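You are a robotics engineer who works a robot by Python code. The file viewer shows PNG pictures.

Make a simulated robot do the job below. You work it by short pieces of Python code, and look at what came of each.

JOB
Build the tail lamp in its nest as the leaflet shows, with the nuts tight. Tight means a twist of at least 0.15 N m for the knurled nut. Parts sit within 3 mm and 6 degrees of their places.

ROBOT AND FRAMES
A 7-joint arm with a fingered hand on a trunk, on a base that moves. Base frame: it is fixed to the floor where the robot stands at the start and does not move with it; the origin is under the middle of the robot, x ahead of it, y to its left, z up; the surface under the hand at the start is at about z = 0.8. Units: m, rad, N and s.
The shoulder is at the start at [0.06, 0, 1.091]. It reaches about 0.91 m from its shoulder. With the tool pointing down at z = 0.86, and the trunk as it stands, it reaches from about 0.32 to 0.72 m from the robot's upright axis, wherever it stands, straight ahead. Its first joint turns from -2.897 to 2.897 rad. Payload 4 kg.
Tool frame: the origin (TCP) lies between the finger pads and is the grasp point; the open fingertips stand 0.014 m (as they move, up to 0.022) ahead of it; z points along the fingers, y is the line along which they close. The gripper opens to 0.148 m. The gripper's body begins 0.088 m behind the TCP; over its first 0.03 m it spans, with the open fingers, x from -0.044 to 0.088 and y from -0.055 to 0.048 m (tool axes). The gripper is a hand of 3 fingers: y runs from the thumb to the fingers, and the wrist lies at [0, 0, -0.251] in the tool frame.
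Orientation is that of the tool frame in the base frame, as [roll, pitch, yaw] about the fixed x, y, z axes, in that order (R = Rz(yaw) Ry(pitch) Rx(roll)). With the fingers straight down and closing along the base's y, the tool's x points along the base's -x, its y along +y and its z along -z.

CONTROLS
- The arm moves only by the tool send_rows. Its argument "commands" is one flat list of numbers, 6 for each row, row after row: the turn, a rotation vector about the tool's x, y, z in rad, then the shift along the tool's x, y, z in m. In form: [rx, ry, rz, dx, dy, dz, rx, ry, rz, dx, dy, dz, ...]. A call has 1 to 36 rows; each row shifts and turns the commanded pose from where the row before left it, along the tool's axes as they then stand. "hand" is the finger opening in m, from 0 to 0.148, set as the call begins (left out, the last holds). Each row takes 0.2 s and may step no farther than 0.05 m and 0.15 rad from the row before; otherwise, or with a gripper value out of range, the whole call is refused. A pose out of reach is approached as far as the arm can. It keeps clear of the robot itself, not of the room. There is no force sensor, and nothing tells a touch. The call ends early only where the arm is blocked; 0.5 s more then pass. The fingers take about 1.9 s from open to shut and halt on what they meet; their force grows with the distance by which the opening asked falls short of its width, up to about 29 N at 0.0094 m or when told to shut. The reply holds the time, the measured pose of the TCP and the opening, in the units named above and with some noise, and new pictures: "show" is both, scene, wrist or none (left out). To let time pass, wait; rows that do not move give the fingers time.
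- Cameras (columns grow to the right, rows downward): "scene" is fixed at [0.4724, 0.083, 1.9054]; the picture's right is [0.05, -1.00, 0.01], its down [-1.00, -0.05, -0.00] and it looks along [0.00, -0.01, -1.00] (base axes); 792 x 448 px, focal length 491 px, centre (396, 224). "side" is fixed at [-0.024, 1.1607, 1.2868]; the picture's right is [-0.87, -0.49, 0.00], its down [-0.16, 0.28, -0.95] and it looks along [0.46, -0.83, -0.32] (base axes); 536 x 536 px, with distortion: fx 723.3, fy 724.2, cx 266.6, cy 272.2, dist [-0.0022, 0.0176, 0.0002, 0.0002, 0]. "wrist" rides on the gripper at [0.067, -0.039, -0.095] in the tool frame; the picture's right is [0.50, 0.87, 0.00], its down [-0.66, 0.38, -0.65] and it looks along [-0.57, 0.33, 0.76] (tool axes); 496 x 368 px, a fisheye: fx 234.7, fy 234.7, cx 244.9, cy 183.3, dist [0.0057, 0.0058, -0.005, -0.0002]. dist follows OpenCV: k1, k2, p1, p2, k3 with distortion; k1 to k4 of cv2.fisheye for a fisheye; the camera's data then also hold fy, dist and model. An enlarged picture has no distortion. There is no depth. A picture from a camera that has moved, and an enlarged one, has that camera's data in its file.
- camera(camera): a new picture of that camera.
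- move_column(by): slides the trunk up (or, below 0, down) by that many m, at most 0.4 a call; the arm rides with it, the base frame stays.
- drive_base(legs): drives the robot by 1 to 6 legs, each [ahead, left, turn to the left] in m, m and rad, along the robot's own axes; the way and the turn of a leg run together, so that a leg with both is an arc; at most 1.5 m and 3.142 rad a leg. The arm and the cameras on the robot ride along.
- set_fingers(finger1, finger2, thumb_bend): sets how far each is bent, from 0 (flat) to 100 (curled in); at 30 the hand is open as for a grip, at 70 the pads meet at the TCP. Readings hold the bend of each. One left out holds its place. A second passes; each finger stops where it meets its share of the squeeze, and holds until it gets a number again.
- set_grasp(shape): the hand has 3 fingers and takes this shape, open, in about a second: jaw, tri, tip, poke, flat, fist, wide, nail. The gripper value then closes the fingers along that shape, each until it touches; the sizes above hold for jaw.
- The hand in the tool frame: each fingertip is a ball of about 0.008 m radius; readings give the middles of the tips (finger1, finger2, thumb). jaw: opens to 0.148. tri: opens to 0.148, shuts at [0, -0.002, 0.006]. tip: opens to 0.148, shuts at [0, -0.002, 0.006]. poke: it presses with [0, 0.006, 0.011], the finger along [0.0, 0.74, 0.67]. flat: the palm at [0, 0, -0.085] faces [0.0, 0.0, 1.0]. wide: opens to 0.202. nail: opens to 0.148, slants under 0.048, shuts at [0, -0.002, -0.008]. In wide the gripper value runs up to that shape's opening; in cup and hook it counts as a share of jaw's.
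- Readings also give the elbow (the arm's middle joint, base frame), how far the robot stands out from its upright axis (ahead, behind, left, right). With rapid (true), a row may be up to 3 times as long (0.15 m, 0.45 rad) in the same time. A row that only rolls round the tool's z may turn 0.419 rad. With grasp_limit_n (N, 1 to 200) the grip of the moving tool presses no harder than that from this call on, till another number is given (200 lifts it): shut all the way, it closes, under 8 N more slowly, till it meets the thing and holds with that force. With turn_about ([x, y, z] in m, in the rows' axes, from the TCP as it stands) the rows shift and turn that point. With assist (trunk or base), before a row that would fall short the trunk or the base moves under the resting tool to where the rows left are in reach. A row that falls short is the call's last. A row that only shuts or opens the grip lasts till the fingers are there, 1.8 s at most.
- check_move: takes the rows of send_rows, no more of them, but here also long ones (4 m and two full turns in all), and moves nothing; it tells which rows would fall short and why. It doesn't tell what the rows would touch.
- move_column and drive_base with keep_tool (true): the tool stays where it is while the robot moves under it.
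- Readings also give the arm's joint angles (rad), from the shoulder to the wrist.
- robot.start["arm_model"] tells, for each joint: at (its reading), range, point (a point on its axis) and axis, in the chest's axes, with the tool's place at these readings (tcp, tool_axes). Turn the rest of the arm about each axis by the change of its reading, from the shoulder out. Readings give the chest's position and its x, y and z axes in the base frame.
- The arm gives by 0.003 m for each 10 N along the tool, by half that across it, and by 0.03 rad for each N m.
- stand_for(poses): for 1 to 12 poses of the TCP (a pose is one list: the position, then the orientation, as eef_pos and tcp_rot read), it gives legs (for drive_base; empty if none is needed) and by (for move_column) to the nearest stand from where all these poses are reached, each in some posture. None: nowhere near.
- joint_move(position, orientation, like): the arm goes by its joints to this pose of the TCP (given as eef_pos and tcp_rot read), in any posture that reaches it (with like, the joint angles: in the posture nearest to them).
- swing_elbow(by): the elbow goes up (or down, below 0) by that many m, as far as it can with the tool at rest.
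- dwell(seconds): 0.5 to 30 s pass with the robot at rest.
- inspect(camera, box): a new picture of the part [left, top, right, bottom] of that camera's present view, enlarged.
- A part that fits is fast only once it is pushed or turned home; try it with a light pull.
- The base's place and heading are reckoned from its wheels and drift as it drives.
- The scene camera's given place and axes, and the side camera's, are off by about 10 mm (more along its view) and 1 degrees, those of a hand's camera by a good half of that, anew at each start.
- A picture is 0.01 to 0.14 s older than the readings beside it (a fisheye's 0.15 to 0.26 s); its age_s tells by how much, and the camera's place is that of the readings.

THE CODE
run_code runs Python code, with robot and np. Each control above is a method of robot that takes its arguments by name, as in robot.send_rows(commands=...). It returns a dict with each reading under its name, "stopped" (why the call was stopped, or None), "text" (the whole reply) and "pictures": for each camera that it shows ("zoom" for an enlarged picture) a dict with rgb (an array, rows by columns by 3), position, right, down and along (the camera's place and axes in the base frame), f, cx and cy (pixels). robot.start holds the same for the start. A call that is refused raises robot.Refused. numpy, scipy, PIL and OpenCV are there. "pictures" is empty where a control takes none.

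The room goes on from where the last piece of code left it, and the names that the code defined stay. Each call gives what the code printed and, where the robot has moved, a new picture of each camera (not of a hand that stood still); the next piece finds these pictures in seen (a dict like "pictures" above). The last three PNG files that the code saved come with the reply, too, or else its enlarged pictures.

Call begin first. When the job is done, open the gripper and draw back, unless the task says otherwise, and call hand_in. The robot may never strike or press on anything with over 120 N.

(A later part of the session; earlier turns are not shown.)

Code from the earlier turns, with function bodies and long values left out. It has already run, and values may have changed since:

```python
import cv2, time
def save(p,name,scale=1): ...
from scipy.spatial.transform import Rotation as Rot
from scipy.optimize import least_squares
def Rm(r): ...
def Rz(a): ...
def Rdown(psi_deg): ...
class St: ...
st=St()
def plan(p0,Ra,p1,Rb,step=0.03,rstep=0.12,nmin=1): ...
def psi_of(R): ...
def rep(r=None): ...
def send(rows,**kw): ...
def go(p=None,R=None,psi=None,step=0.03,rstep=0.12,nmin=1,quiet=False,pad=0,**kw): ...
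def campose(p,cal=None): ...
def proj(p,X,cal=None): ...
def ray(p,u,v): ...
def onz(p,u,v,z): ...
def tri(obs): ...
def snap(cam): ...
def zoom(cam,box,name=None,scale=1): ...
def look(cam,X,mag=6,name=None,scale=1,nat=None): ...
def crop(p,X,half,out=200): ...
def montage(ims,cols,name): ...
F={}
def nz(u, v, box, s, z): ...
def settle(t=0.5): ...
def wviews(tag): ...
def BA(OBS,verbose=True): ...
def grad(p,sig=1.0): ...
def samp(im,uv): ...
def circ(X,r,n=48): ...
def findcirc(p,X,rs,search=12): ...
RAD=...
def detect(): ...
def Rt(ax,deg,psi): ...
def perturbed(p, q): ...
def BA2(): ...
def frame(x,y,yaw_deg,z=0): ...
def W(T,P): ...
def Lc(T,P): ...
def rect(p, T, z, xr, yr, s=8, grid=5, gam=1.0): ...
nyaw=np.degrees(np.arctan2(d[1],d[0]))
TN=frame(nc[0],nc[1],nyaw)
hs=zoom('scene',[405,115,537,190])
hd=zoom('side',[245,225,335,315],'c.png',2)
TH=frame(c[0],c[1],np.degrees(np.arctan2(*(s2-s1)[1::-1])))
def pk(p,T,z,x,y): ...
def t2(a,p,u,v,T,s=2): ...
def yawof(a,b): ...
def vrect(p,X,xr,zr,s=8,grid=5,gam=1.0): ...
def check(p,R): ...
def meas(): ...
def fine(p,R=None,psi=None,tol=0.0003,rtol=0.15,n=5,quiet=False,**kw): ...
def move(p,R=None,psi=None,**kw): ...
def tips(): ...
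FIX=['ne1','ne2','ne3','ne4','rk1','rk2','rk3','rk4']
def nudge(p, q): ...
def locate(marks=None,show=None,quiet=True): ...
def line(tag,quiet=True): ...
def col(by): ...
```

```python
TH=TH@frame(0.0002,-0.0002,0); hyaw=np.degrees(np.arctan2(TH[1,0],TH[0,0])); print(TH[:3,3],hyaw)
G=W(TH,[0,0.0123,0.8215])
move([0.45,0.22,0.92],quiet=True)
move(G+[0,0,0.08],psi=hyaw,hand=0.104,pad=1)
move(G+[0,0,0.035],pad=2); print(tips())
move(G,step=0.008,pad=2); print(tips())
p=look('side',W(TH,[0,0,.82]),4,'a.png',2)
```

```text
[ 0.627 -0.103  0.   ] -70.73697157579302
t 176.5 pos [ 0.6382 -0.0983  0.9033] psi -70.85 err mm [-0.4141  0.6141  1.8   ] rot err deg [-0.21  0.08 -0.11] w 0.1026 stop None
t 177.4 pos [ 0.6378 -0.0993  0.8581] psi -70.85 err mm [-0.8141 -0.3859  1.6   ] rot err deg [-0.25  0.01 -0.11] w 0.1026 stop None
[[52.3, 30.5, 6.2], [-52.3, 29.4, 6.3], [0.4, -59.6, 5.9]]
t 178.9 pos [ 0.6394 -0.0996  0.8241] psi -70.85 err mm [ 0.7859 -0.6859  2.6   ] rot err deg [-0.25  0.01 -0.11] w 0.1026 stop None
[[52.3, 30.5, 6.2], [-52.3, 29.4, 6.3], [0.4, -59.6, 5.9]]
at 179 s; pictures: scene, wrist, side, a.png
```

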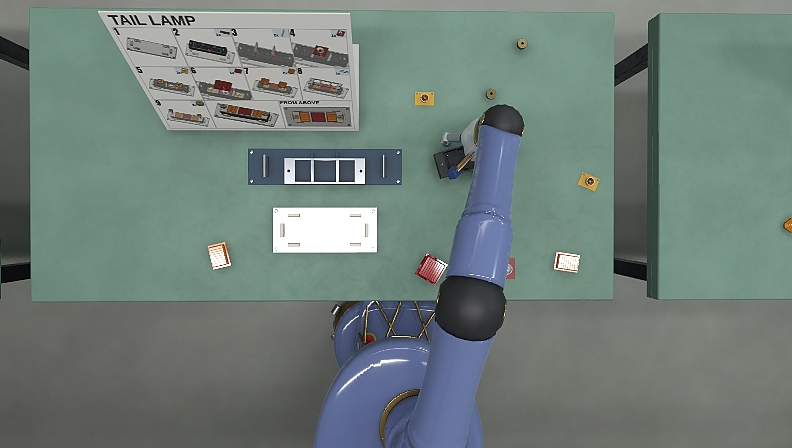

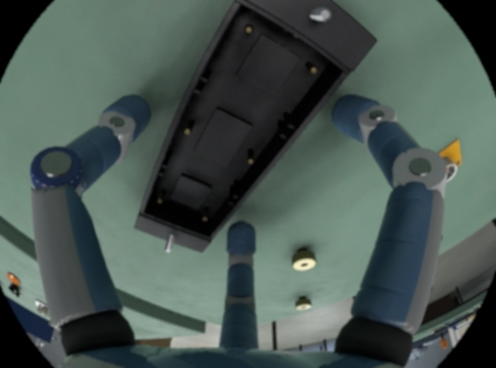

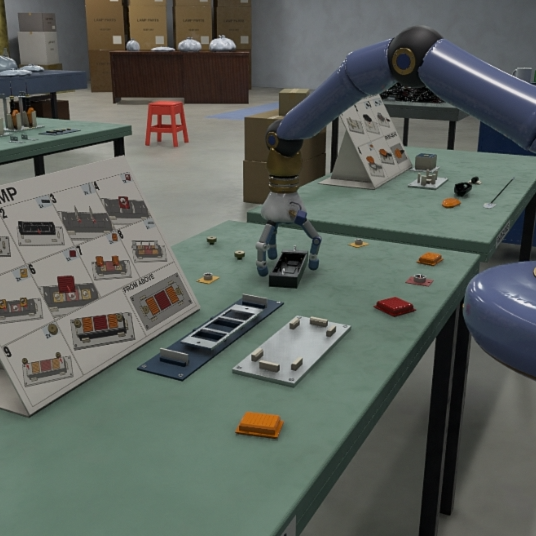

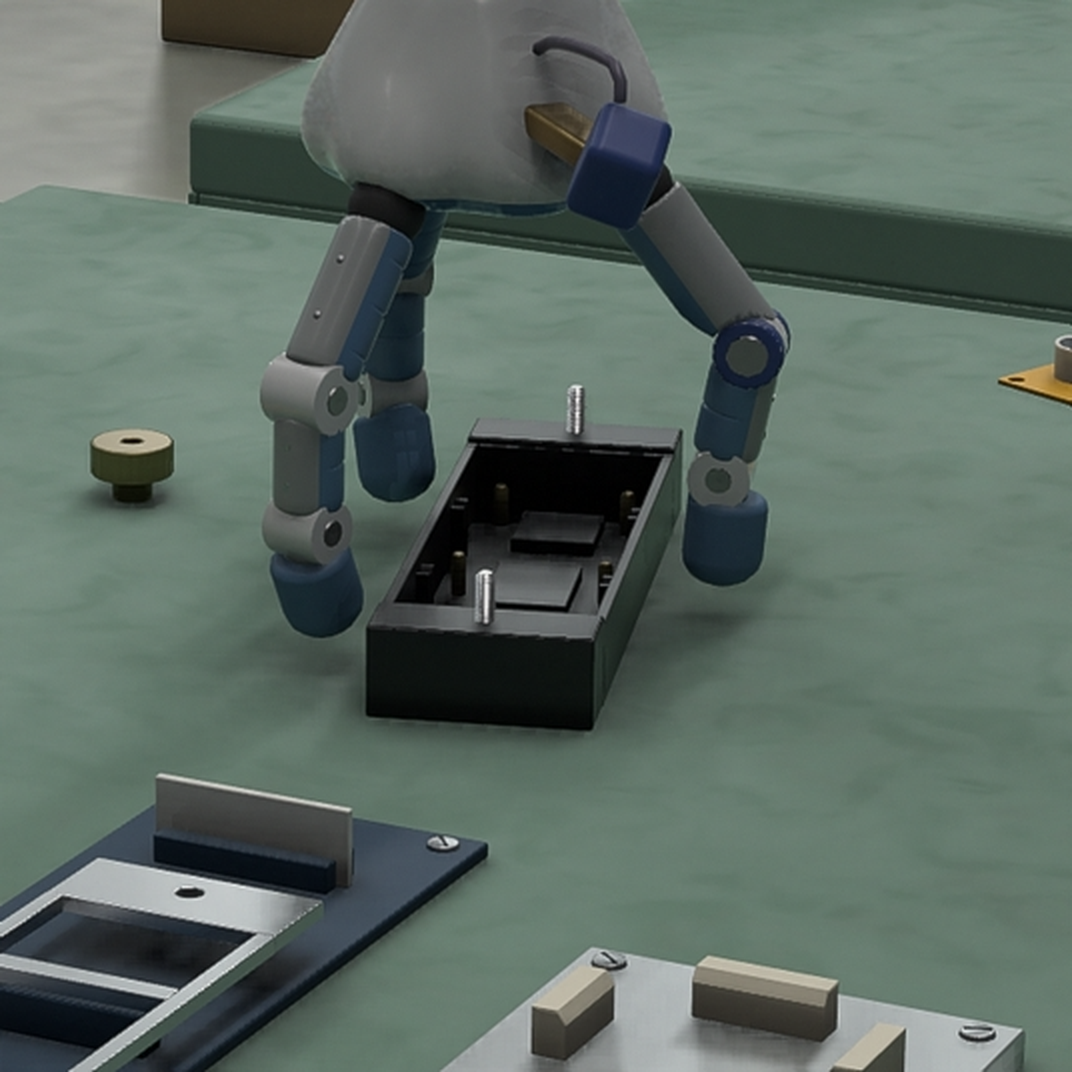

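```python
# rebase my bookkeeping of the commanded pose by the steady offset seen in the readings
st.p=st.p+[0,0,0.0017]; st.R=Rot.from_rotvec(np.radians([-0.22,0,-0.12])).as_matrix()@st.R
move(G,pad=1)
def grip(w,n=None,pad=0):
    kw={} if n is None else dict(grasp_limit_n=n)
    r=go(hand=w,quiet=True,pad=pad,**kw); print('grip t',r['t'],'w',r['gripper_width'],r['bend'],tips()); return r
grip(0.0,12); settle(1); print(st.r['text'])
p=look('side',W(TH,[0,0,.82]),6,'a.png',1.5)
move(G+[0,0,0.02],step=0.005,pad=1); print(tips())
p=look('side',W(TH,[0,0,.84]),6,'b.png',1.5)
```

```text
t 179.4 pos [ 0.6379 -0.0988  0.8231] psi -70.85 err mm [-0.7141  0.1141  1.6   ] rot err deg [-0.25  0.01 -0.11] w 0.1026 stop None
grip t 181.3 w 0.075 [50.0, 52.0, 48.0] [[39.3, 21.9, 5.6], [-35.5, 21.1, 6.6], [0.6, -48.3, 6.3]]
t: 182.3
eef_pos: [0.6379, -0.0987, 0.8227]
tcp_rot: [-3.141, 0.002, 1.905]
gripper_width: 0.0665
shape: jaw
bend: [57.0, 57.0, 49.0]
fingertips: [[0.0281, 0.0173, 0.0052], [-0.0268, 0.0205, 0.0054], [0.0, -0.0474, 0.0067]]
joint angles: [0.089, 1.018, -0.145, 1.194, 0.148, 0.941, -0.586]
elbow: [0.3631, -0.0304, 1.2376]
trunk travel left (down, up): [-0.526, 0.064]
robot x, y, heading: [-0.0021, 0.0014, 0.002]
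stands out: [0.7, 0.285, 0.325, 0.261]
chest position: [0.0011, -0.0003, 1.0891]
chest axes: [[1.0, 0.0, -0.0002], [0.0, 1.0, 0.0], [0.0002, 0.0, 1.0]]
t 183.8 pos [ 0.6391 -0.1001  0.8414] psi -70.85 err mm [ 0.4859 -1.1859 -0.1   ] rot err deg [-0.12 -0.01 -0.11] w 0.0675 stop None
[[28.2, 15.7, 3.7], [-26.5, 17.9, 5.2], [0.4, -49.2, 5.0]]
at 184 s; pictures: scene, wrist, side, a.png, b.png
```

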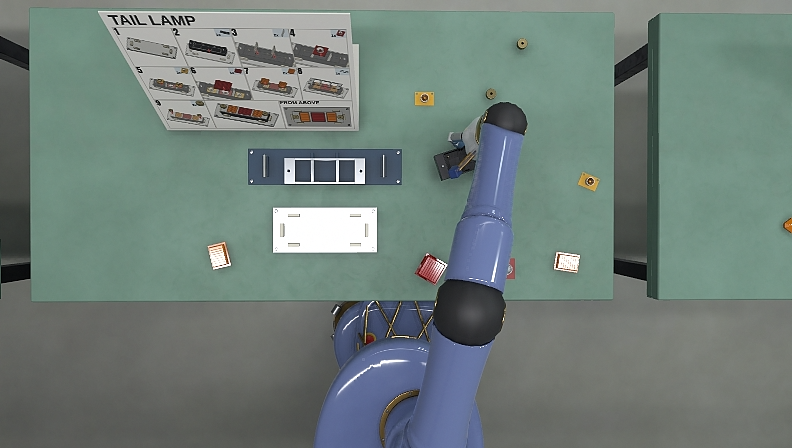

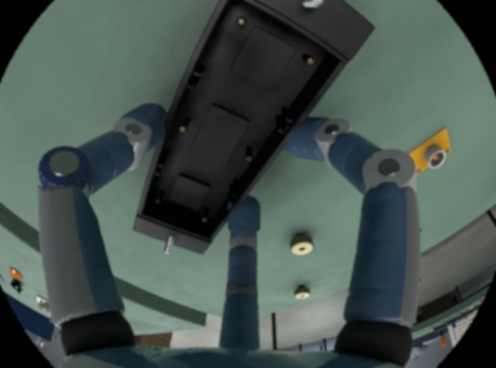

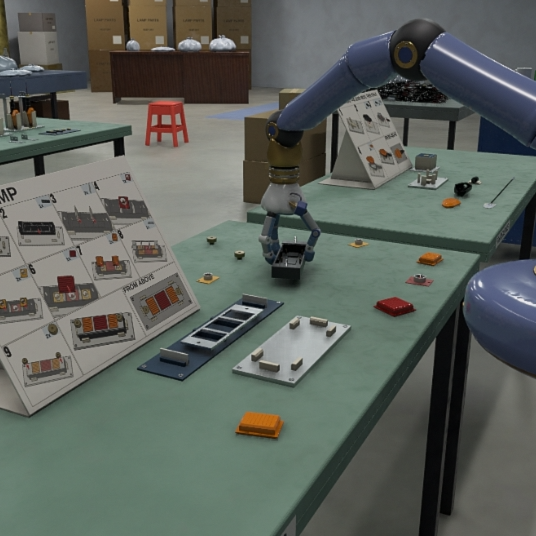

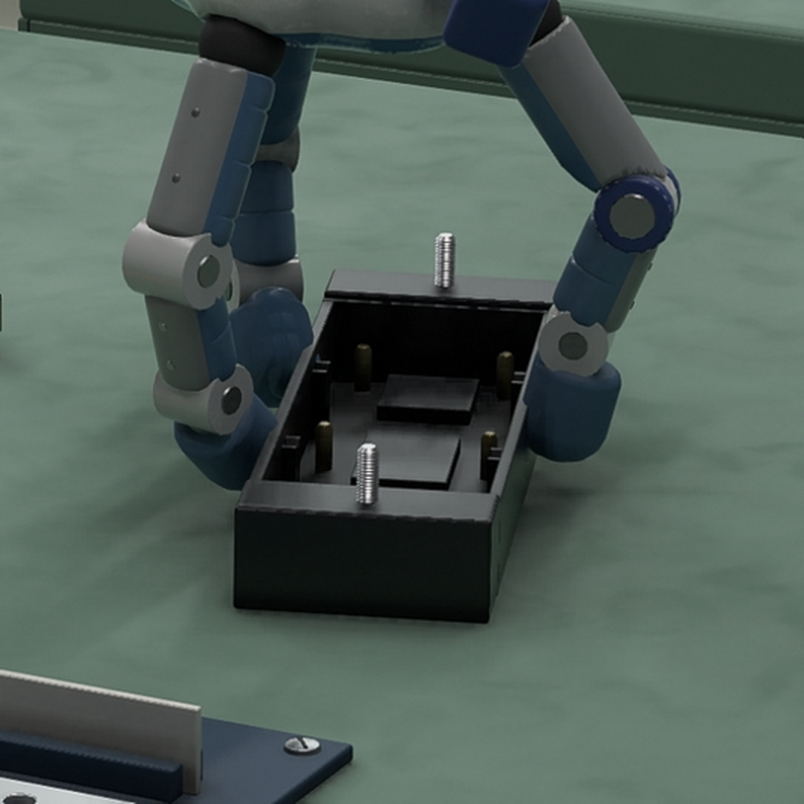

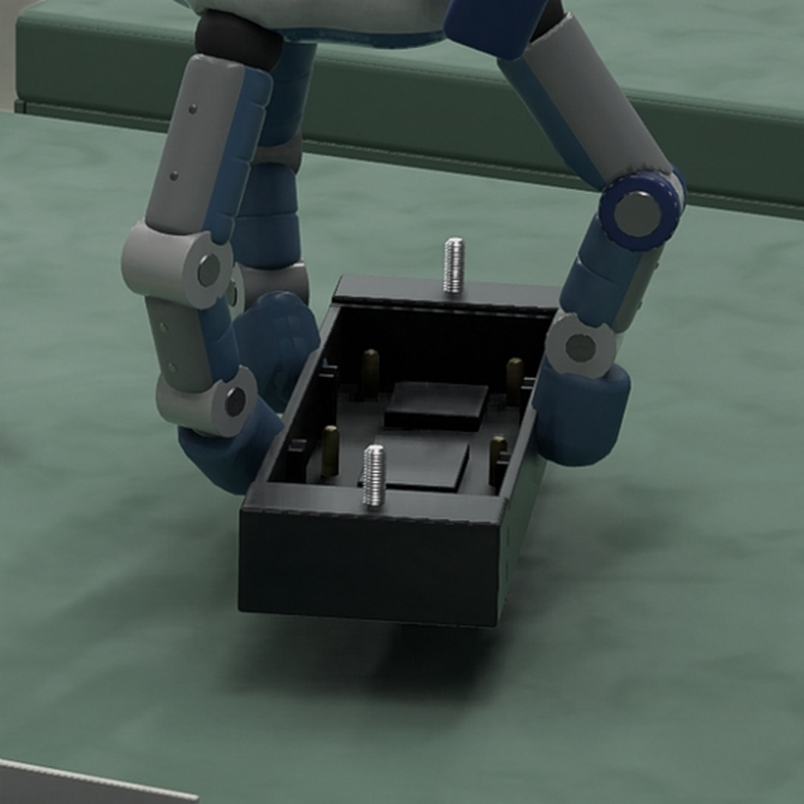

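```python
class Model:
    def __init__(s): s.P=[];s.T=[];s.N1=[];s.N2=[];s.boxes=[];s.cyl=[]
    def seg(s,a,b,n1,n2,ds=2.0,m=1.0):
        a=np.array(a,float);b=np.array(b,float);L=np.linalg.norm(b-a);t=(b-a)/L
        if L<=2*m: ss=[L/2]
        else: ss=np.linspace(m,L-m,max(2,int(L/ds)))
        for x in ss: s.P.append((a+t*x)/1000);s.T.append(t);s.N1.append(n1);s.N2.append(n2)
    def box(s,x0,x1,y0,y1,z0,z1,edges='tbv',ds=2.0):
        s.boxes.append(np.array([[x0,y0,z0],[x1,y1,z1]])/1000)
        c=[(x0,y0),(x1,y0),(x1,y1),(x0,y1)]; n=[(0,-1,0),(1,0,0),(0,1,0),(-1,0,0)]
        for i in range(4):
            a,b=c[i],c[(i+1)%4]
            if 't' in edges: s.seg(a+(z1,),b+(z1,),n[i],(0,0,1),ds)
            if 'b' in edges: s.seg(a+(z0,),b+(z0,),n[i],(0,0,-1),ds)
            if 'v' in edges and z1-z0>4: s.seg(a+(z0,),a+(z1,),n[i],n[i-1],ds)
    def circle(s,x,y,z,r,n=20,top=True):
        for a in np.linspace(0,2*np.pi,n,endpoint=False):
            s.P.append(np.array([x+r*np.cos(a),y+r*np.sin(a),z])/1000); s.T.append((-np.sin(a),np.cos(a),0)); s.N1.append((np.cos(a),np.sin(a),0)); s.N2.append((0,0,1) if top else (np.cos(a),np.sin(a),0))
    def rod(s,x,y,z0,z1,r,occ=True): s.cyl.append((x/1000,y/1000,z0/1000,z1/1000,r/1000,occ))
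    def pts(s,o):
        P=np.array(s.P).reshape(-1,3);T=np.array(s.T,float).reshape(-1,3);v=o-P; v/=np.linalg.norm(v,axis=1)[:,None]
        a=(np.array(s.N1).reshape(-1,3)*v).sum(1); b=(np.array(s.N2).reshape(-1,3)*v).sum(1)
        k=(a>0.03)|(b>0.03); P=list(P[k]);T=list(T[k])
        for x,y,z0,z1,r,_ in s.cyl:
            d=o[:2]-[x,y]; D=np.linalg.norm(d); d/=D
            for sg in (1,-1):
                q=np.array([x,y])+r*(sg*np.array([-d[1],d[0]])*np.sqrt(1-(r/D)**2)+d*r/D)
                for z in np.arange(z0+.001,z1-.0009,.001): P.append([q[0],q[1],z]);T.append([0,0,1])
        return np.array(P),np.array(T,float)
    def hides(s,P,o):
        d=o-P; d/=np.linalg.norm(d,axis=1)[:,None]; h=np.zeros(len(P),bool); dd=np.where(abs(d)<1e-9,1e-9,d)
        for B in s.boxes:
            t0=(B[0]+1e-4-P)/dd;t1=(B[1]-1e-4-P)/dd
            lo=np.minimum(t0,t1).max(1);hi=np.maximum(t0,t1).min(1); h|=(hi>np.maximum(lo,0))
        for x,y,z0,z1,r,occ in s.cyl:
            if not occ: continue
            r=r-2e-4; q=P[:,:2]-[x,y]; A=(d[:,:2]**2).sum(1)+1e-12;Bq=(q*d[:,:2]).sum(1);C=(q**2).sum(1)-r*r; disc=Bq*Bq-A*C; sq=np.sqrt(np.maximum(disc,0))
            ta=(z0+1e-4-P[:,2])/dd[:,2];tb=(z1-1e-4-P[:,2])/dd[:,2]
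            lo=np.maximum((-Bq-sq)/A,np.minimum(ta,tb));hi=np.minimum((-Bq+sq)/A,np.maximum(ta,tb)); h|=(disc>0)&(hi>np.maximum(lo,0))
        return h
def handspheres(p):
    if 'tips' not in p: return np.zeros((0,4))
    c,R=p['tcp']; S=[]
    for t in p['tips']:
        r=np.hypot(t[0],t[1]); u=np.array([t[0],t[1],0])/max(r,1e-6); z=np.array([0,0,1.])
        pts=[u*(r+.001)+z*.005,u*np.interp(r,[.008,.018,.033,.06,.082],[.021,.028,.040,.060,.078])-z*.012,u*np.interp(r,[.008,.018,.033,.06,.082],[.043,.048,.055,.066,.072])-z*.041,u*.034-z*.088]
        for a,b in zip(pts[:-1],pts[1:]):
            for s in np.linspace(0,1,6): S.append(list(c+R@(a+(b-a)*s))+[0.0125])
    if p['cam']!='wrist':
        for z in (-.12,-.15,-.2,-.25): S.append(list(c+R@[0,0,z])+[0.052])
        S.append(list(c+R@[.075,-.044,-.103])+[0.025])
    return np.array(S)
def handhides(p,X,o):
    S=handspheres(p)
    if len(S)==0: return np.zeros(len(X),bool)
    d=o-X; d/=np.linalg.norm(d,axis=1)[:,None]; v=S[None,:,:3]-X[:,None]; t=np.maximum((v*d[:,None]).sum(-1),0)
    return (np.linalg.norm(v-t[...,None]*d[:,None],axis=-1)<S[None,:,3]).any(1)
_zoom=zoom
def zoom(cam,box,name=None,scale=1):
    p=_zoom(cam,box,name,scale); p['tips']=np.array(st.r['fingertips']); return p
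def ggrad(p):
    if '_gg' not in p:
        im=cv2.GaussianBlur(((p['rgb'].astype(np.float32)+6)/261)**0.6*255,(0,0),0.9)
        p['_gg']=(cv2.Sobel(im,cv2.CV_32F,1,0,ksize=3)/8,cv2.Sobel(im,cv2.CV_32F,0,1,ksize=3)/8)
    return p['_gg']
def visible(p,M,T,others=()):
    o,R=campose(p); P,Tn=M.pts(Lc(T,o)); X=W(T,P); k=~M.hides(P,Lc(T,o))&~handhides(p,X,o)
    for M2,T2 in others: k&=~M2.hides(Lc(T2,X),Lc(T2,o))
    uv=proj(p,X); H,Wd=p['rgb'].shape[:2]; k&=(uv[:,0]>6)&(uv[:,0]<Wd-6)&(uv[:,1]>6)&(uv[:,1]<H-6)&(((X-o)@R)[:,2]>0.01)
    return P[k],Tn[k]
def measure(p,M,T,rng,others=(),thr=1.5):
    P,Tn=visible(p,M,T,others)
    if len(P)==0: return None
    o,R=campose(p); X=W(T,P); uv=proj(p,X); t=proj(p,W(T,P+Tn*1e-4))-uv; tl=np.linalg.norm(t,axis=1); t/=tl[:,None]+1e-12; n=np.stack([t[:,1],-t[:,0]],1)
    mm=((X-o)@R)[:,2]/p['f']*1000; K=int(np.ceil(max(2.5,rng/np.median(mm))*2)); s=np.arange(-K,K+1)/2
    gx,gy=ggrad(p); g=0
    for dt in (-2,0,2):
        U=uv[:,None]+s[None,:,None]*n[:,None]+dt*t[:,None]; g=g+samp(gx,U)*n[:,None,0:1]+samp(gy,U)*n[:,None,1:2]
    g=np.linalg.norm(g,axis=-1)/3
    pk_=(g[:,1:-1]>=g[:,:-2])&(g[:,1:-1]>g[:,2:])&(g[:,1:-1]>thr)
    sc=np.where(pk_,np.sqrt(g[:,1:-1])*np.exp(-0.5*(s[1:-1]/(K/2*0.8))**2),0); i=sc.argmax(1)+1; k=(sc.max(1)>0)&(tl>0.02*0.1/mm*5); ar=np.arange(len(P))
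    a,b,c=g[ar,i-1],g[ar,i],g[ar,i+1]; off=s[i]+0.25*(a-c)/np.minimum(a-2*b+c,-1e-6)
    return P[k],(uv+off[:,None]*n)[k],n[k],mm[k]
def delta(T,x):
    D=np.eye(4); D[:3,:3]=Rot.from_rotvec(x[:3]).as_matrix(); D[:3,3]=x[3:]; return T@D
def fit(pics,M,T,others=(),sig=(3,3,3,3,3,3),rngs=(3,2,1.2,0.7,0.5),quiet=False,tag=''):
    sg=np.array(list(np.radians(sig[:3]))+list(np.array(sig[3:])/1000)); T0=T.copy(); x=np.zeros(6)
    for rng in rngs:
        ms=[(p,measure(p,M,delta(T0,x),rng,others)) for p in pics]; ms=[(p,m) for p,m in ms if m is not None and len(m[0])]
        def res(x,raw=False):
            Tn=delta(T0,x); out=[]
            for p,(P,uv,n,mm) in ms: out.append(((proj(p,W(Tn,P))-uv)*n).sum(1)*mm)
            e=np.concatenate(out)
            if raw: return e
            c=max(0.12,rng/4); return np.concatenate([np.sign(e)*np.sqrt(np.log1p((e/c)**2))*0.5,x/sg])
        s=least_squares(res,x,x_scale=sg,max_nfev=20); x=s.x
    e=res(x,True); sd=np.sqrt(np.diag(np.linalg.inv(s.jac.T@s.jac)))
    if not quiet: print(tag,'fit n',len(e),'med %.2f'%np.median(abs(e)),'d deg',np.degrees(x[:3]).round(2),'mm',(x[3:]*1000).round(2),'sd',np.degrees(sd[:3]).round(2),(sd[3:]*1000).round(2))
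    return delta(T0,x)
def overlay(p,items,scale=1.0,gam=0.7):
    im=np.ascontiguousarray((255*(cv2.resize(p['rgb'],None,fx=scale,fy=scale,interpolation=cv2.INTER_CUBIC)/255.)**gam).astype(np.uint8))
    for j,(M,T) in enumerate(items):
        P,_=visible(p,M,T,[it for k,it in enumerate(items) if k!=j])
        for u in proj(p,W(T,P))*scale-0.5: cv2.circle(im,(int(u[0]*8),int(u[1]*8)),6,[(0,255,0),(255,0,255),(0,255,255),(255,255,0)][j%4],-1,cv2.LINE_AA,3)
    return im
def pose(T,ref=None):
    if ref is not None: T=np.linalg.inv(ref)@T
    return 'mm %s deg %s'%((T[:3,3]*1000).round(2),Rot.from_matrix(T[:3,:3]).as_euler('xyz',degrees=True).round(2))
def Ttool(c=None,R=None):
    if c is None: c,R=meas()
    T=np.eye(4);T[:3,:3]=R;T[:3,3]=c;return T
MH=Model()
MH.box(-88,-70,-27.7,27.7,0,24,ds=2.5); MH.box(70,88,-27.7,27.7,0,24,ds=2.5)
for sg in (1,-1):
    MH.box(-70,70,*sorted([sg*25.3,sg*27.7]),0,22,edges=''); MH.box(*sorted([sg*67.6,sg*70]),-27.7,27.7,0,22,edges='')
    MH.seg((-69,sg*27.7,22),(69,sg*27.7,22),(0,sg,0),(0,0,1),3); MH.seg((-69,sg*27.7,0),(69,sg*27.7,0),(0,sg,0),(0,sg,0),3)
    MH.seg((-67,sg*25.3,22),(67,sg*25.3,22),(0,-sg,0),(0,0,1),3); MH.seg((sg*67.6,-25,22),(sg*67.6,25,22),(-sg,0,0),(0,0,1),2)
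    MH.rod(sg*79,0,24.5,36,2.5)
    for x,y in [(59.1,17.05),(-59.1,17.05),(0,19.05)]: MH.circle(x,sg*y,14,1.1,8)
MH.box(-70,70,-27.7,27.7,0,2.4,edges='')
# the housing as it lay
hs.pop('tips',None); TH0=fit([hs,hd],MH,TH@frame(0,0,0,0.8),sig=(.3,.3,2,2,2,1)); print(pose(TH0))
save(overlay(hs,[(MH,TH0)],1.7),'a.png'); save(overlay(hd,[(MH,TH0)],2),'b.png')
move(G+[0,0,0.07],step=0.015)
GN=W(TN,[0,0.0123,0.8215+0.007])
move(GN+[0,0,0.06],psi=nyaw,step=0.02); move(GN+[0,0,0.018],step=0.01,pad=1); print(tips())
```

```text
fit n 1052 med 0.14 d deg [-0.52  0.19  0.13] mm [ 0.29 -0.2  -0.17] sd [0.07 0.03 0.02] [0.03 0.03 0.04]
mm [ 626.91 -103.31  799.83] deg [ -0.52   0.19 -70.61]
t 185.1 pos [ 0.6388 -0.1006  0.8911] psi -70.85 err mm [ 0.1859 -1.6859 -0.4   ] rot err deg [-0.12 -0.01 -0.11] w 0.0674 stop None
t 189.4 pos [0.4579 0.2222 0.8895] psi -86.84 err mm [-0.3058  0.8924  1.    ] rot err deg [-0.06  0.03  0.34] w 0.0675 stop None
t 190.9 pos [0.4581 0.2213 0.8461] psi -87.30 err mm [-0.1058 -0.0076 -0.4   ] rot err deg [ 0.05  0.15 -0.12] w 0.0675 stop None
[[28.7, 16.4, 5.1], [-25.9, 17.8, 5.0], [0.4, -49.2, 5.0]]
at 191 s; pictures: scene, wrist, side, a.png, b.png
```

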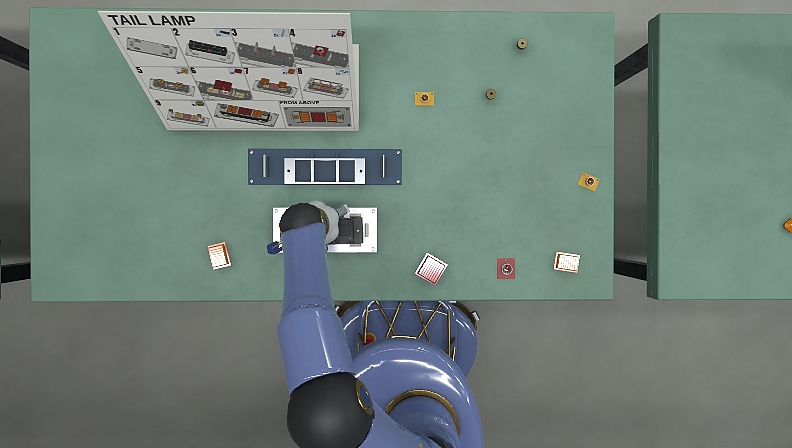

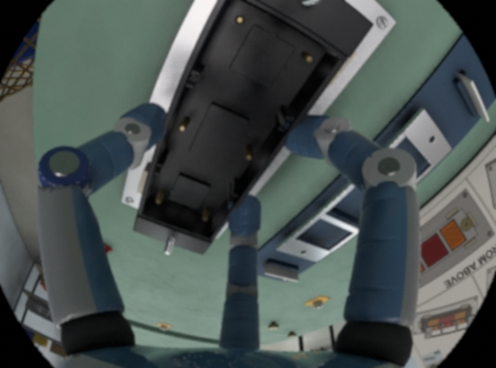

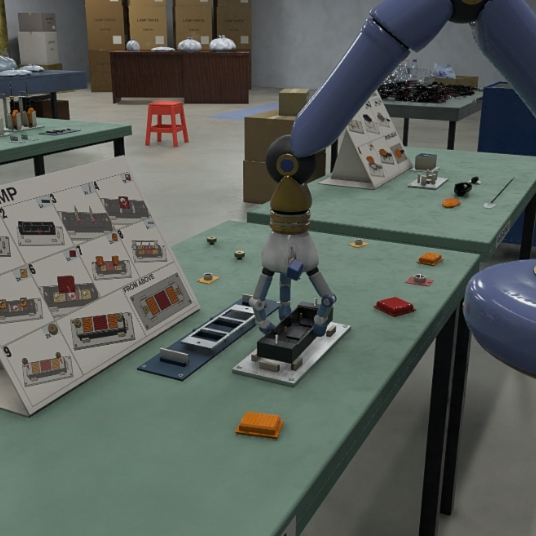

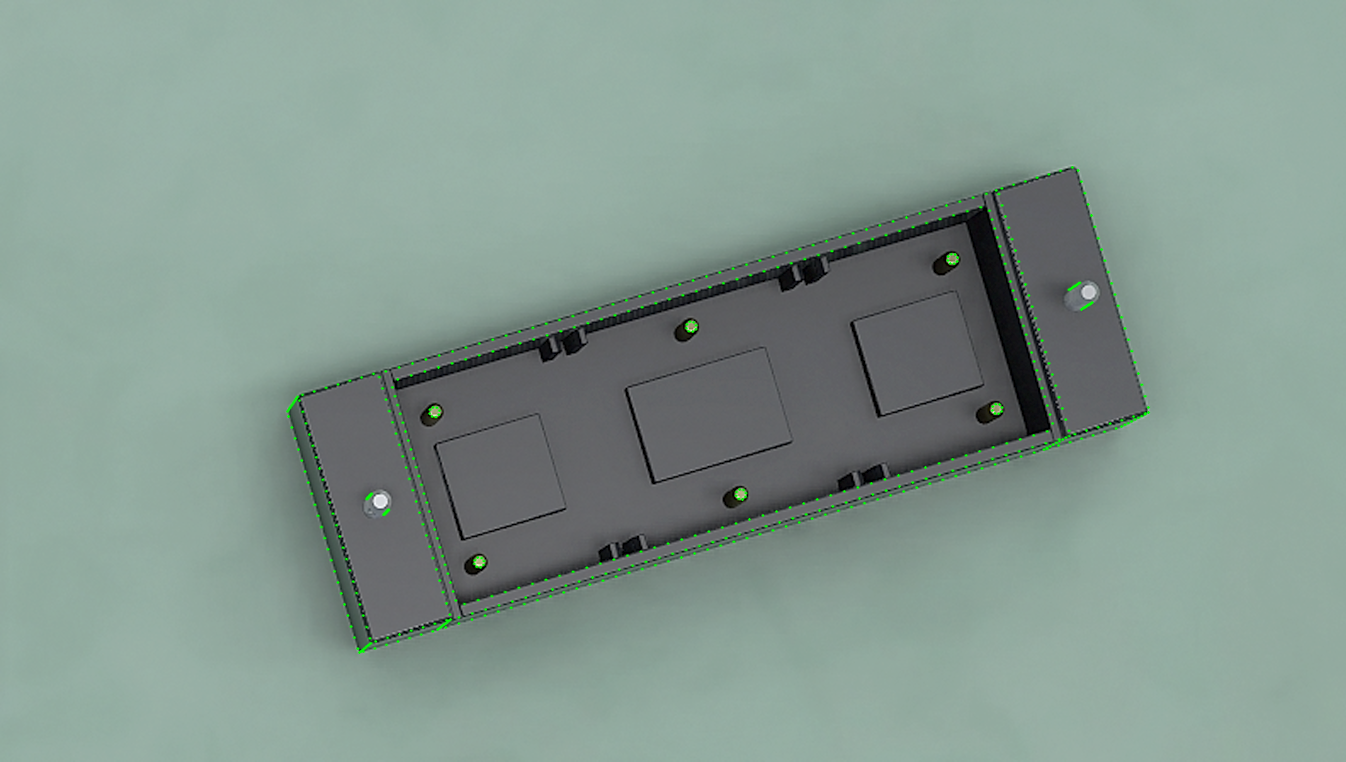

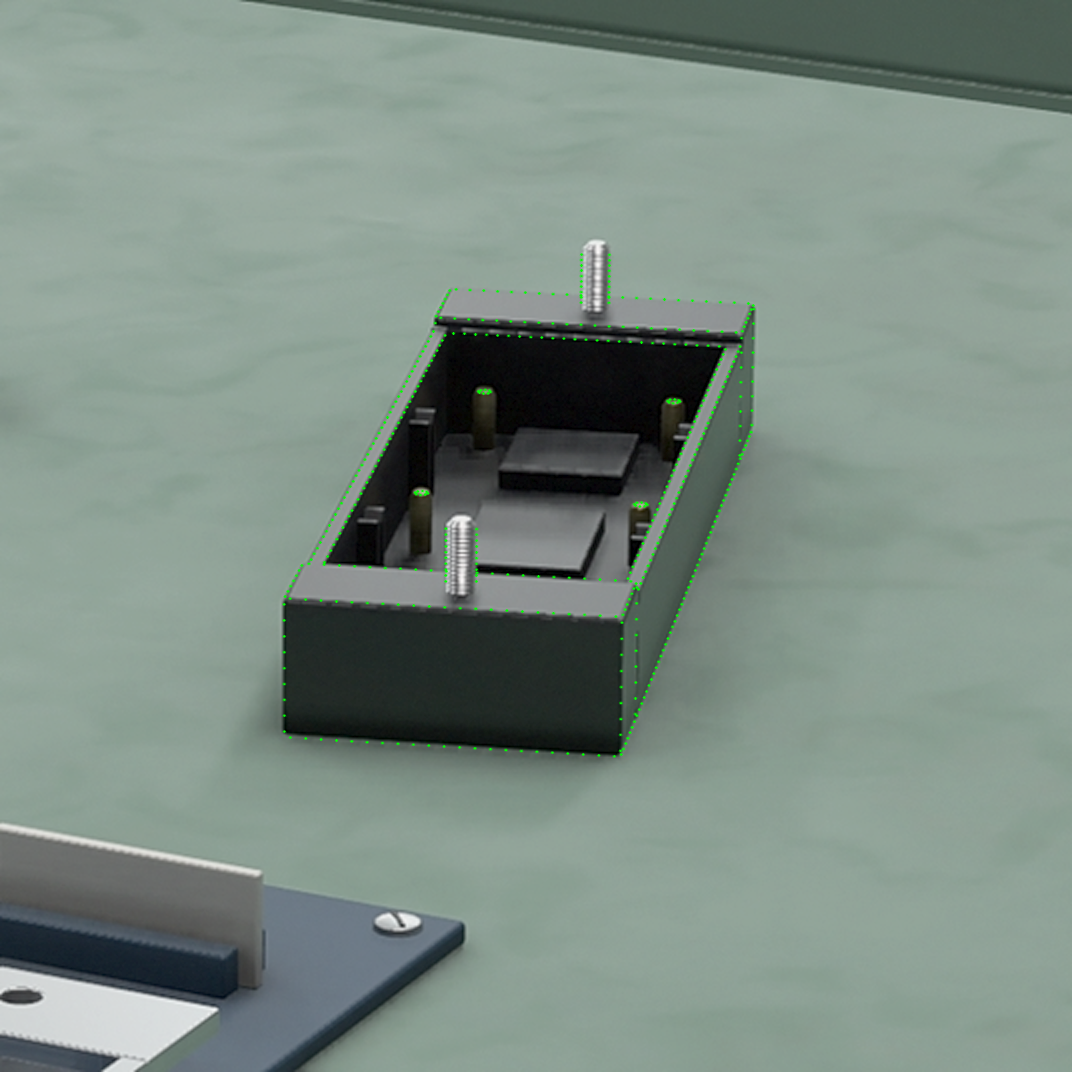

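```python
TN0=TN@frame(0,0,0,0.807)
Tg=TN@frame(0,0,0,0.807+0.017)
pa=look('scene',Tg[:3,3]); pb=look('side',Tg[:3,3],4.5)
Th=fit([pa,pb],MH,Tg,rngs=(4,3,2,1.2,.7)); print(pose(Th,TN0))
save(overlay(pa,[(MH,Th)],1.6),'a.png'); save(overlay(pb,[(MH,Th)],2),'b.png')
```

```text
fit n 515 med 0.14 d deg [ 0.55 -0.43  2.26] mm [-2.92 -3.09  0.15] sd [0.12 0.04 0.03] [0.05 0.06 0.05]
mm [-2.92 -3.09 17.15] deg [ 0.54 -0.44  2.26]
at 191 s; pictures: a.png, b.png
```

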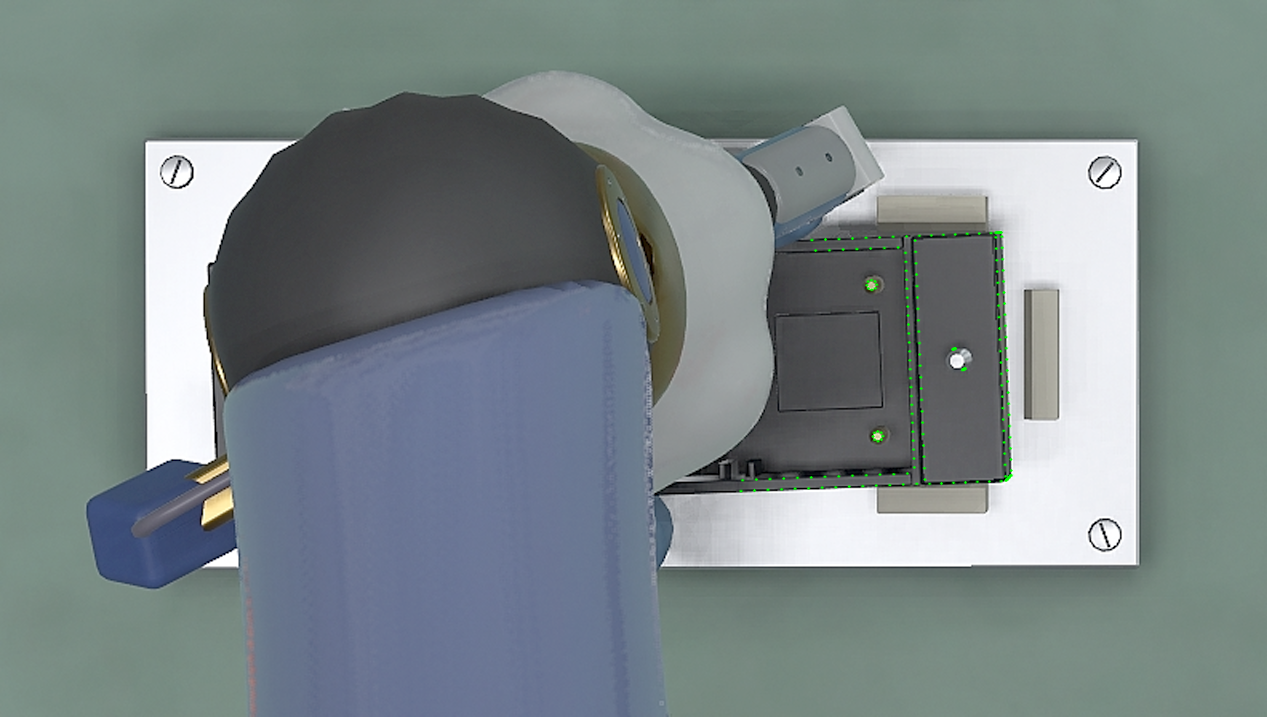

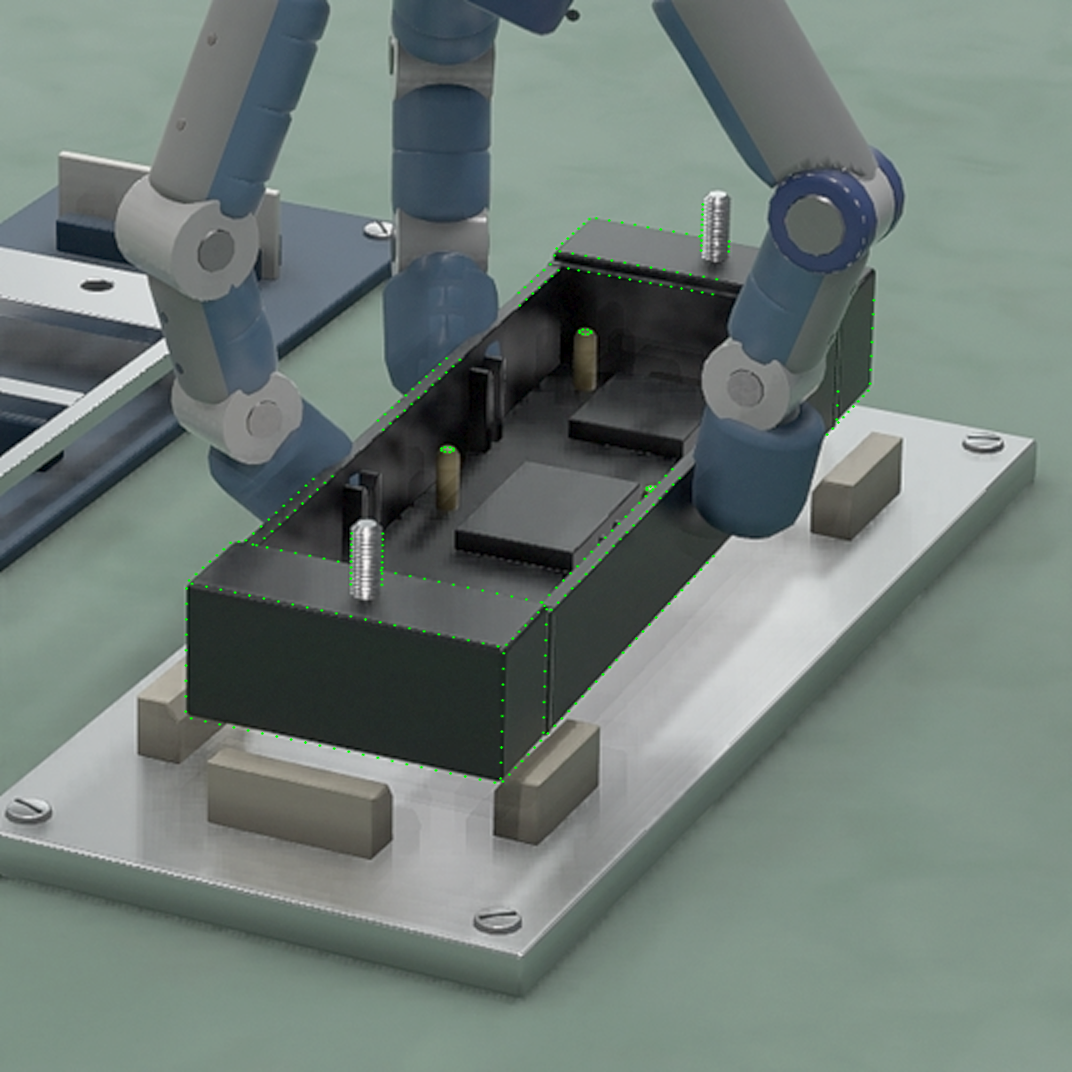

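```python
def shift(Tnow,Twant,gain=1.0,**kw):
    # move the hand so that the held part goes from Tnow to Twant
    D=Twant@np.linalg.inv(Tnow); C=Ttool(st.p,st.R); N=D@C
    p=st.p+gain*(N[:3,3]-st.p); R=Rot.from_rotvec(gain*Rot.from_matrix(D[:3,:3]).as_rotvec()).as_matrix()@st.R
    kw.setdefault('quiet',True); kw.setdefault('pad',1); kw.setdefault('step',0.005)
    st.Rd=R; return go(p,R=R,**kw)
def seeH(Tg):
    global pa,pb
    pa=look('scene',Tg[:3,3]); pb=look('side',Tg[:3,3],4.5)
    T=fit([pa,pb],MH,Tg,rngs=(3,2,1.2,.7),quiet=True); print(pose(T,TN0),tips()); return T
for h in [0.015,0.012,0.007,0.003]:
    Tg=TN0@frame(0,0,0,h); shift(Th,Tg,gain=1); Th=seeH(Tg)
save(overlay(pb,[(MH,Th)],2),'b.png')
```

```text
mm [-0.13  0.1  15.4 ] deg [ 0.1  -0.1   0.12] [[28.7, 16.4, 5.1], [-25.9, 17.8, 5.0], [0.4, -49.2, 5.0]]
mm [-0.3  -1.02 11.56] deg [-0.04 -0.14  0.11] [[28.7, 16.4, 5.1], [-25.9, 17.8, 5.0], [0.4, -49.2, 5.0]]
mm [0.01 0.4  6.94] deg [-0.07  0.3   0.16] [[28.7, 16.4, 5.1], [-25.8, 17.5, 5.7], [0.5, -49.6, 6.5]]
mm [-0.04  0.47  3.76] deg [-0.01 -0.02  0.14] [[28.7, 16.4, 5.1], [-25.8, 17.5, 5.7], [0.5, -49.6, 6.5]]
at 193 s; pictures: scene, wrist, side, b.png
```

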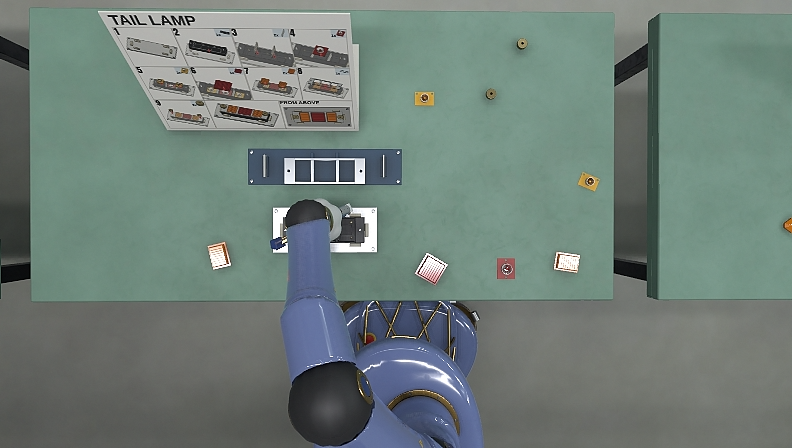

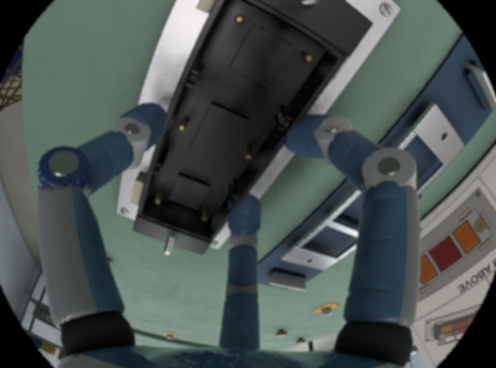

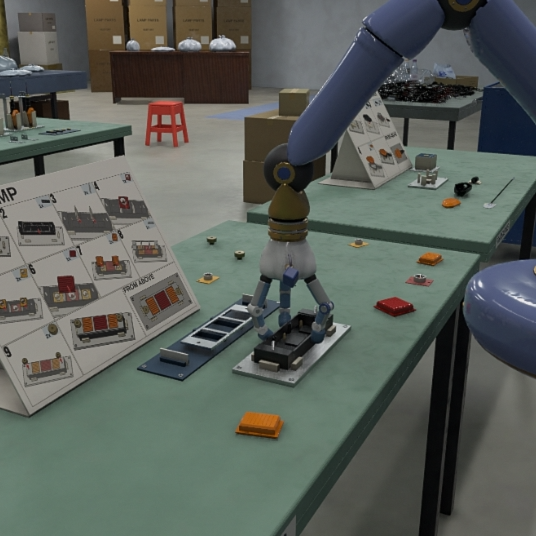

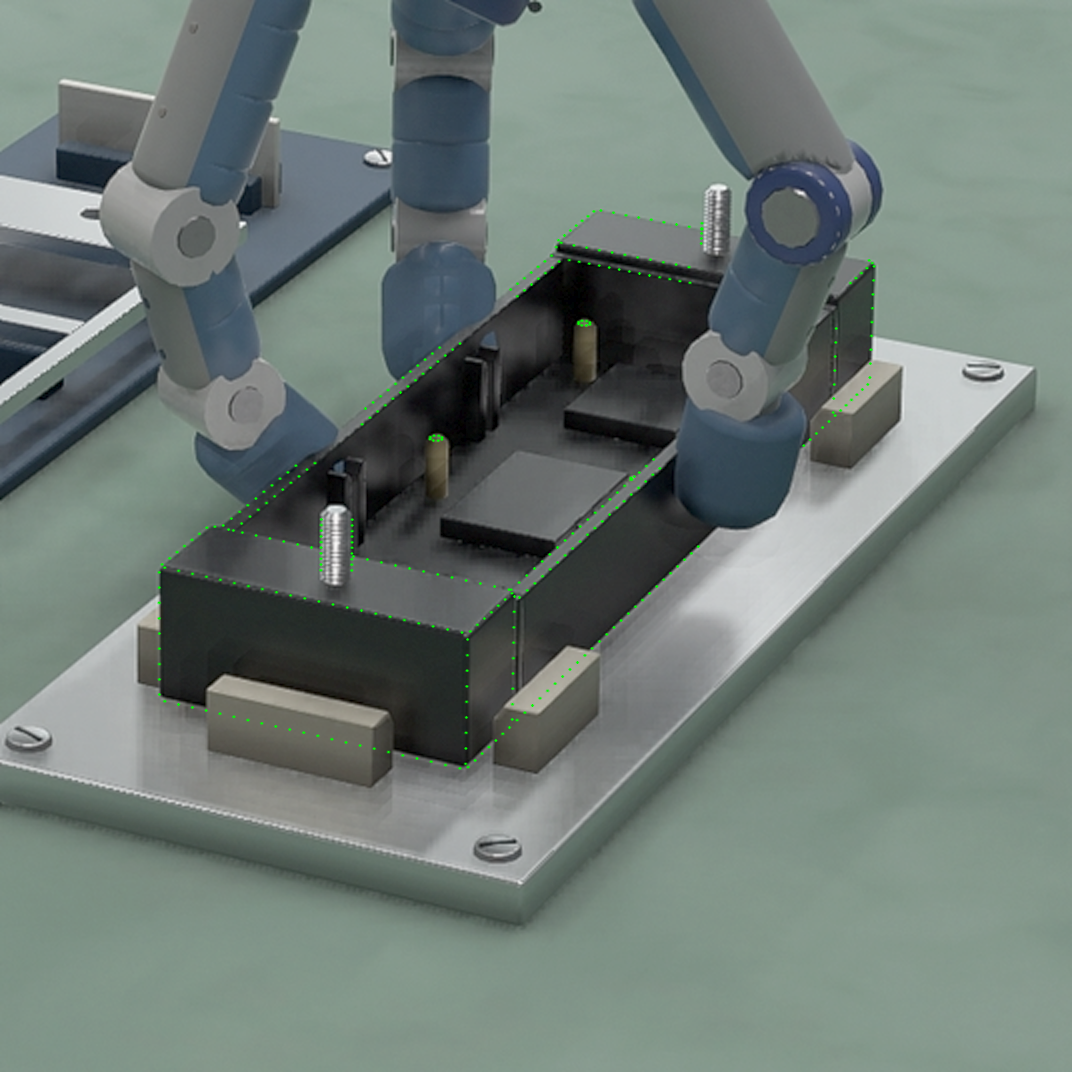

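```python
go(st.p+[0,0,-0.005],pad=2); Th=seeH(TN0)
grip(0.094); settle(0.5); print(tips()); Th=seeH(TN0)
go(st.p+[0,0,0.06],step=0.012)
move([0.42,-0.12,0.95],psi=nyaw)
Th=seeH(TN0)
pb=look('side',W(TN0,[0,0,.012]),5)
save(rect(pa,TN0,0.019,(-100,100),(-40,40),7,gam=0.6),'a.png'); save(pb,'b.png',2)
```

```text
t 193.9 pos [0.4616 0.2171 0.8293] psi -89.64 err mm [-0.4688 -0.1937  2.0135] rot err deg [0.04 0.01 0.19] w 0.0674 stop None
mm [-0.3  -0.15  1.17] deg [-0.23  0.12  0.14] [[29.1, 15.1, 4.9], [-25.8, 17.5, 5.7], [0.5, -49.6, 6.5]]
grip t 195.6 w 0.0959 [45.0, 44.0, 44.0] [[48.0, 27.1, 5.5], [-47.4, 28.7, 6.1], [-0.1, -55.2, 6.3]]
[[48.0, 27.1, 5.5], [-48.4, 28.8, 5.9], [-0.1, -55.2, 6.3]]
mm [-0.29 -0.65  1.2 ] deg [-0.24  0.12  0.11] [[48.0, 27.1, 5.5], [-48.4, 28.8, 5.9], [-0.1, -55.2, 6.3]]
t 197.6 pos [0.463  0.217  0.8869] psi -89.53 err mm [ 0.9312 -0.2937 -0.3865] rot err deg [-0.07 -0.11  0.3 ] w 0.094 stop None
t 200.4 pos [ 0.4177 -0.12    0.9497] psi -87.35 err mm [-2.3  0.  -0.3] rot err deg [ 0.4  -0.07 -0.17] w 0.094 stop None
mm [ 0.19 -0.55  0.98] deg [-0.29  0.13  0.1 ] [[48.0, 27.1, 5.5], [-48.3, 26.5, 6.2], [-0.1, -55.2, 6.3]]
at 200 s; pictures: scene, wrist, side, a.png, b.png
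```

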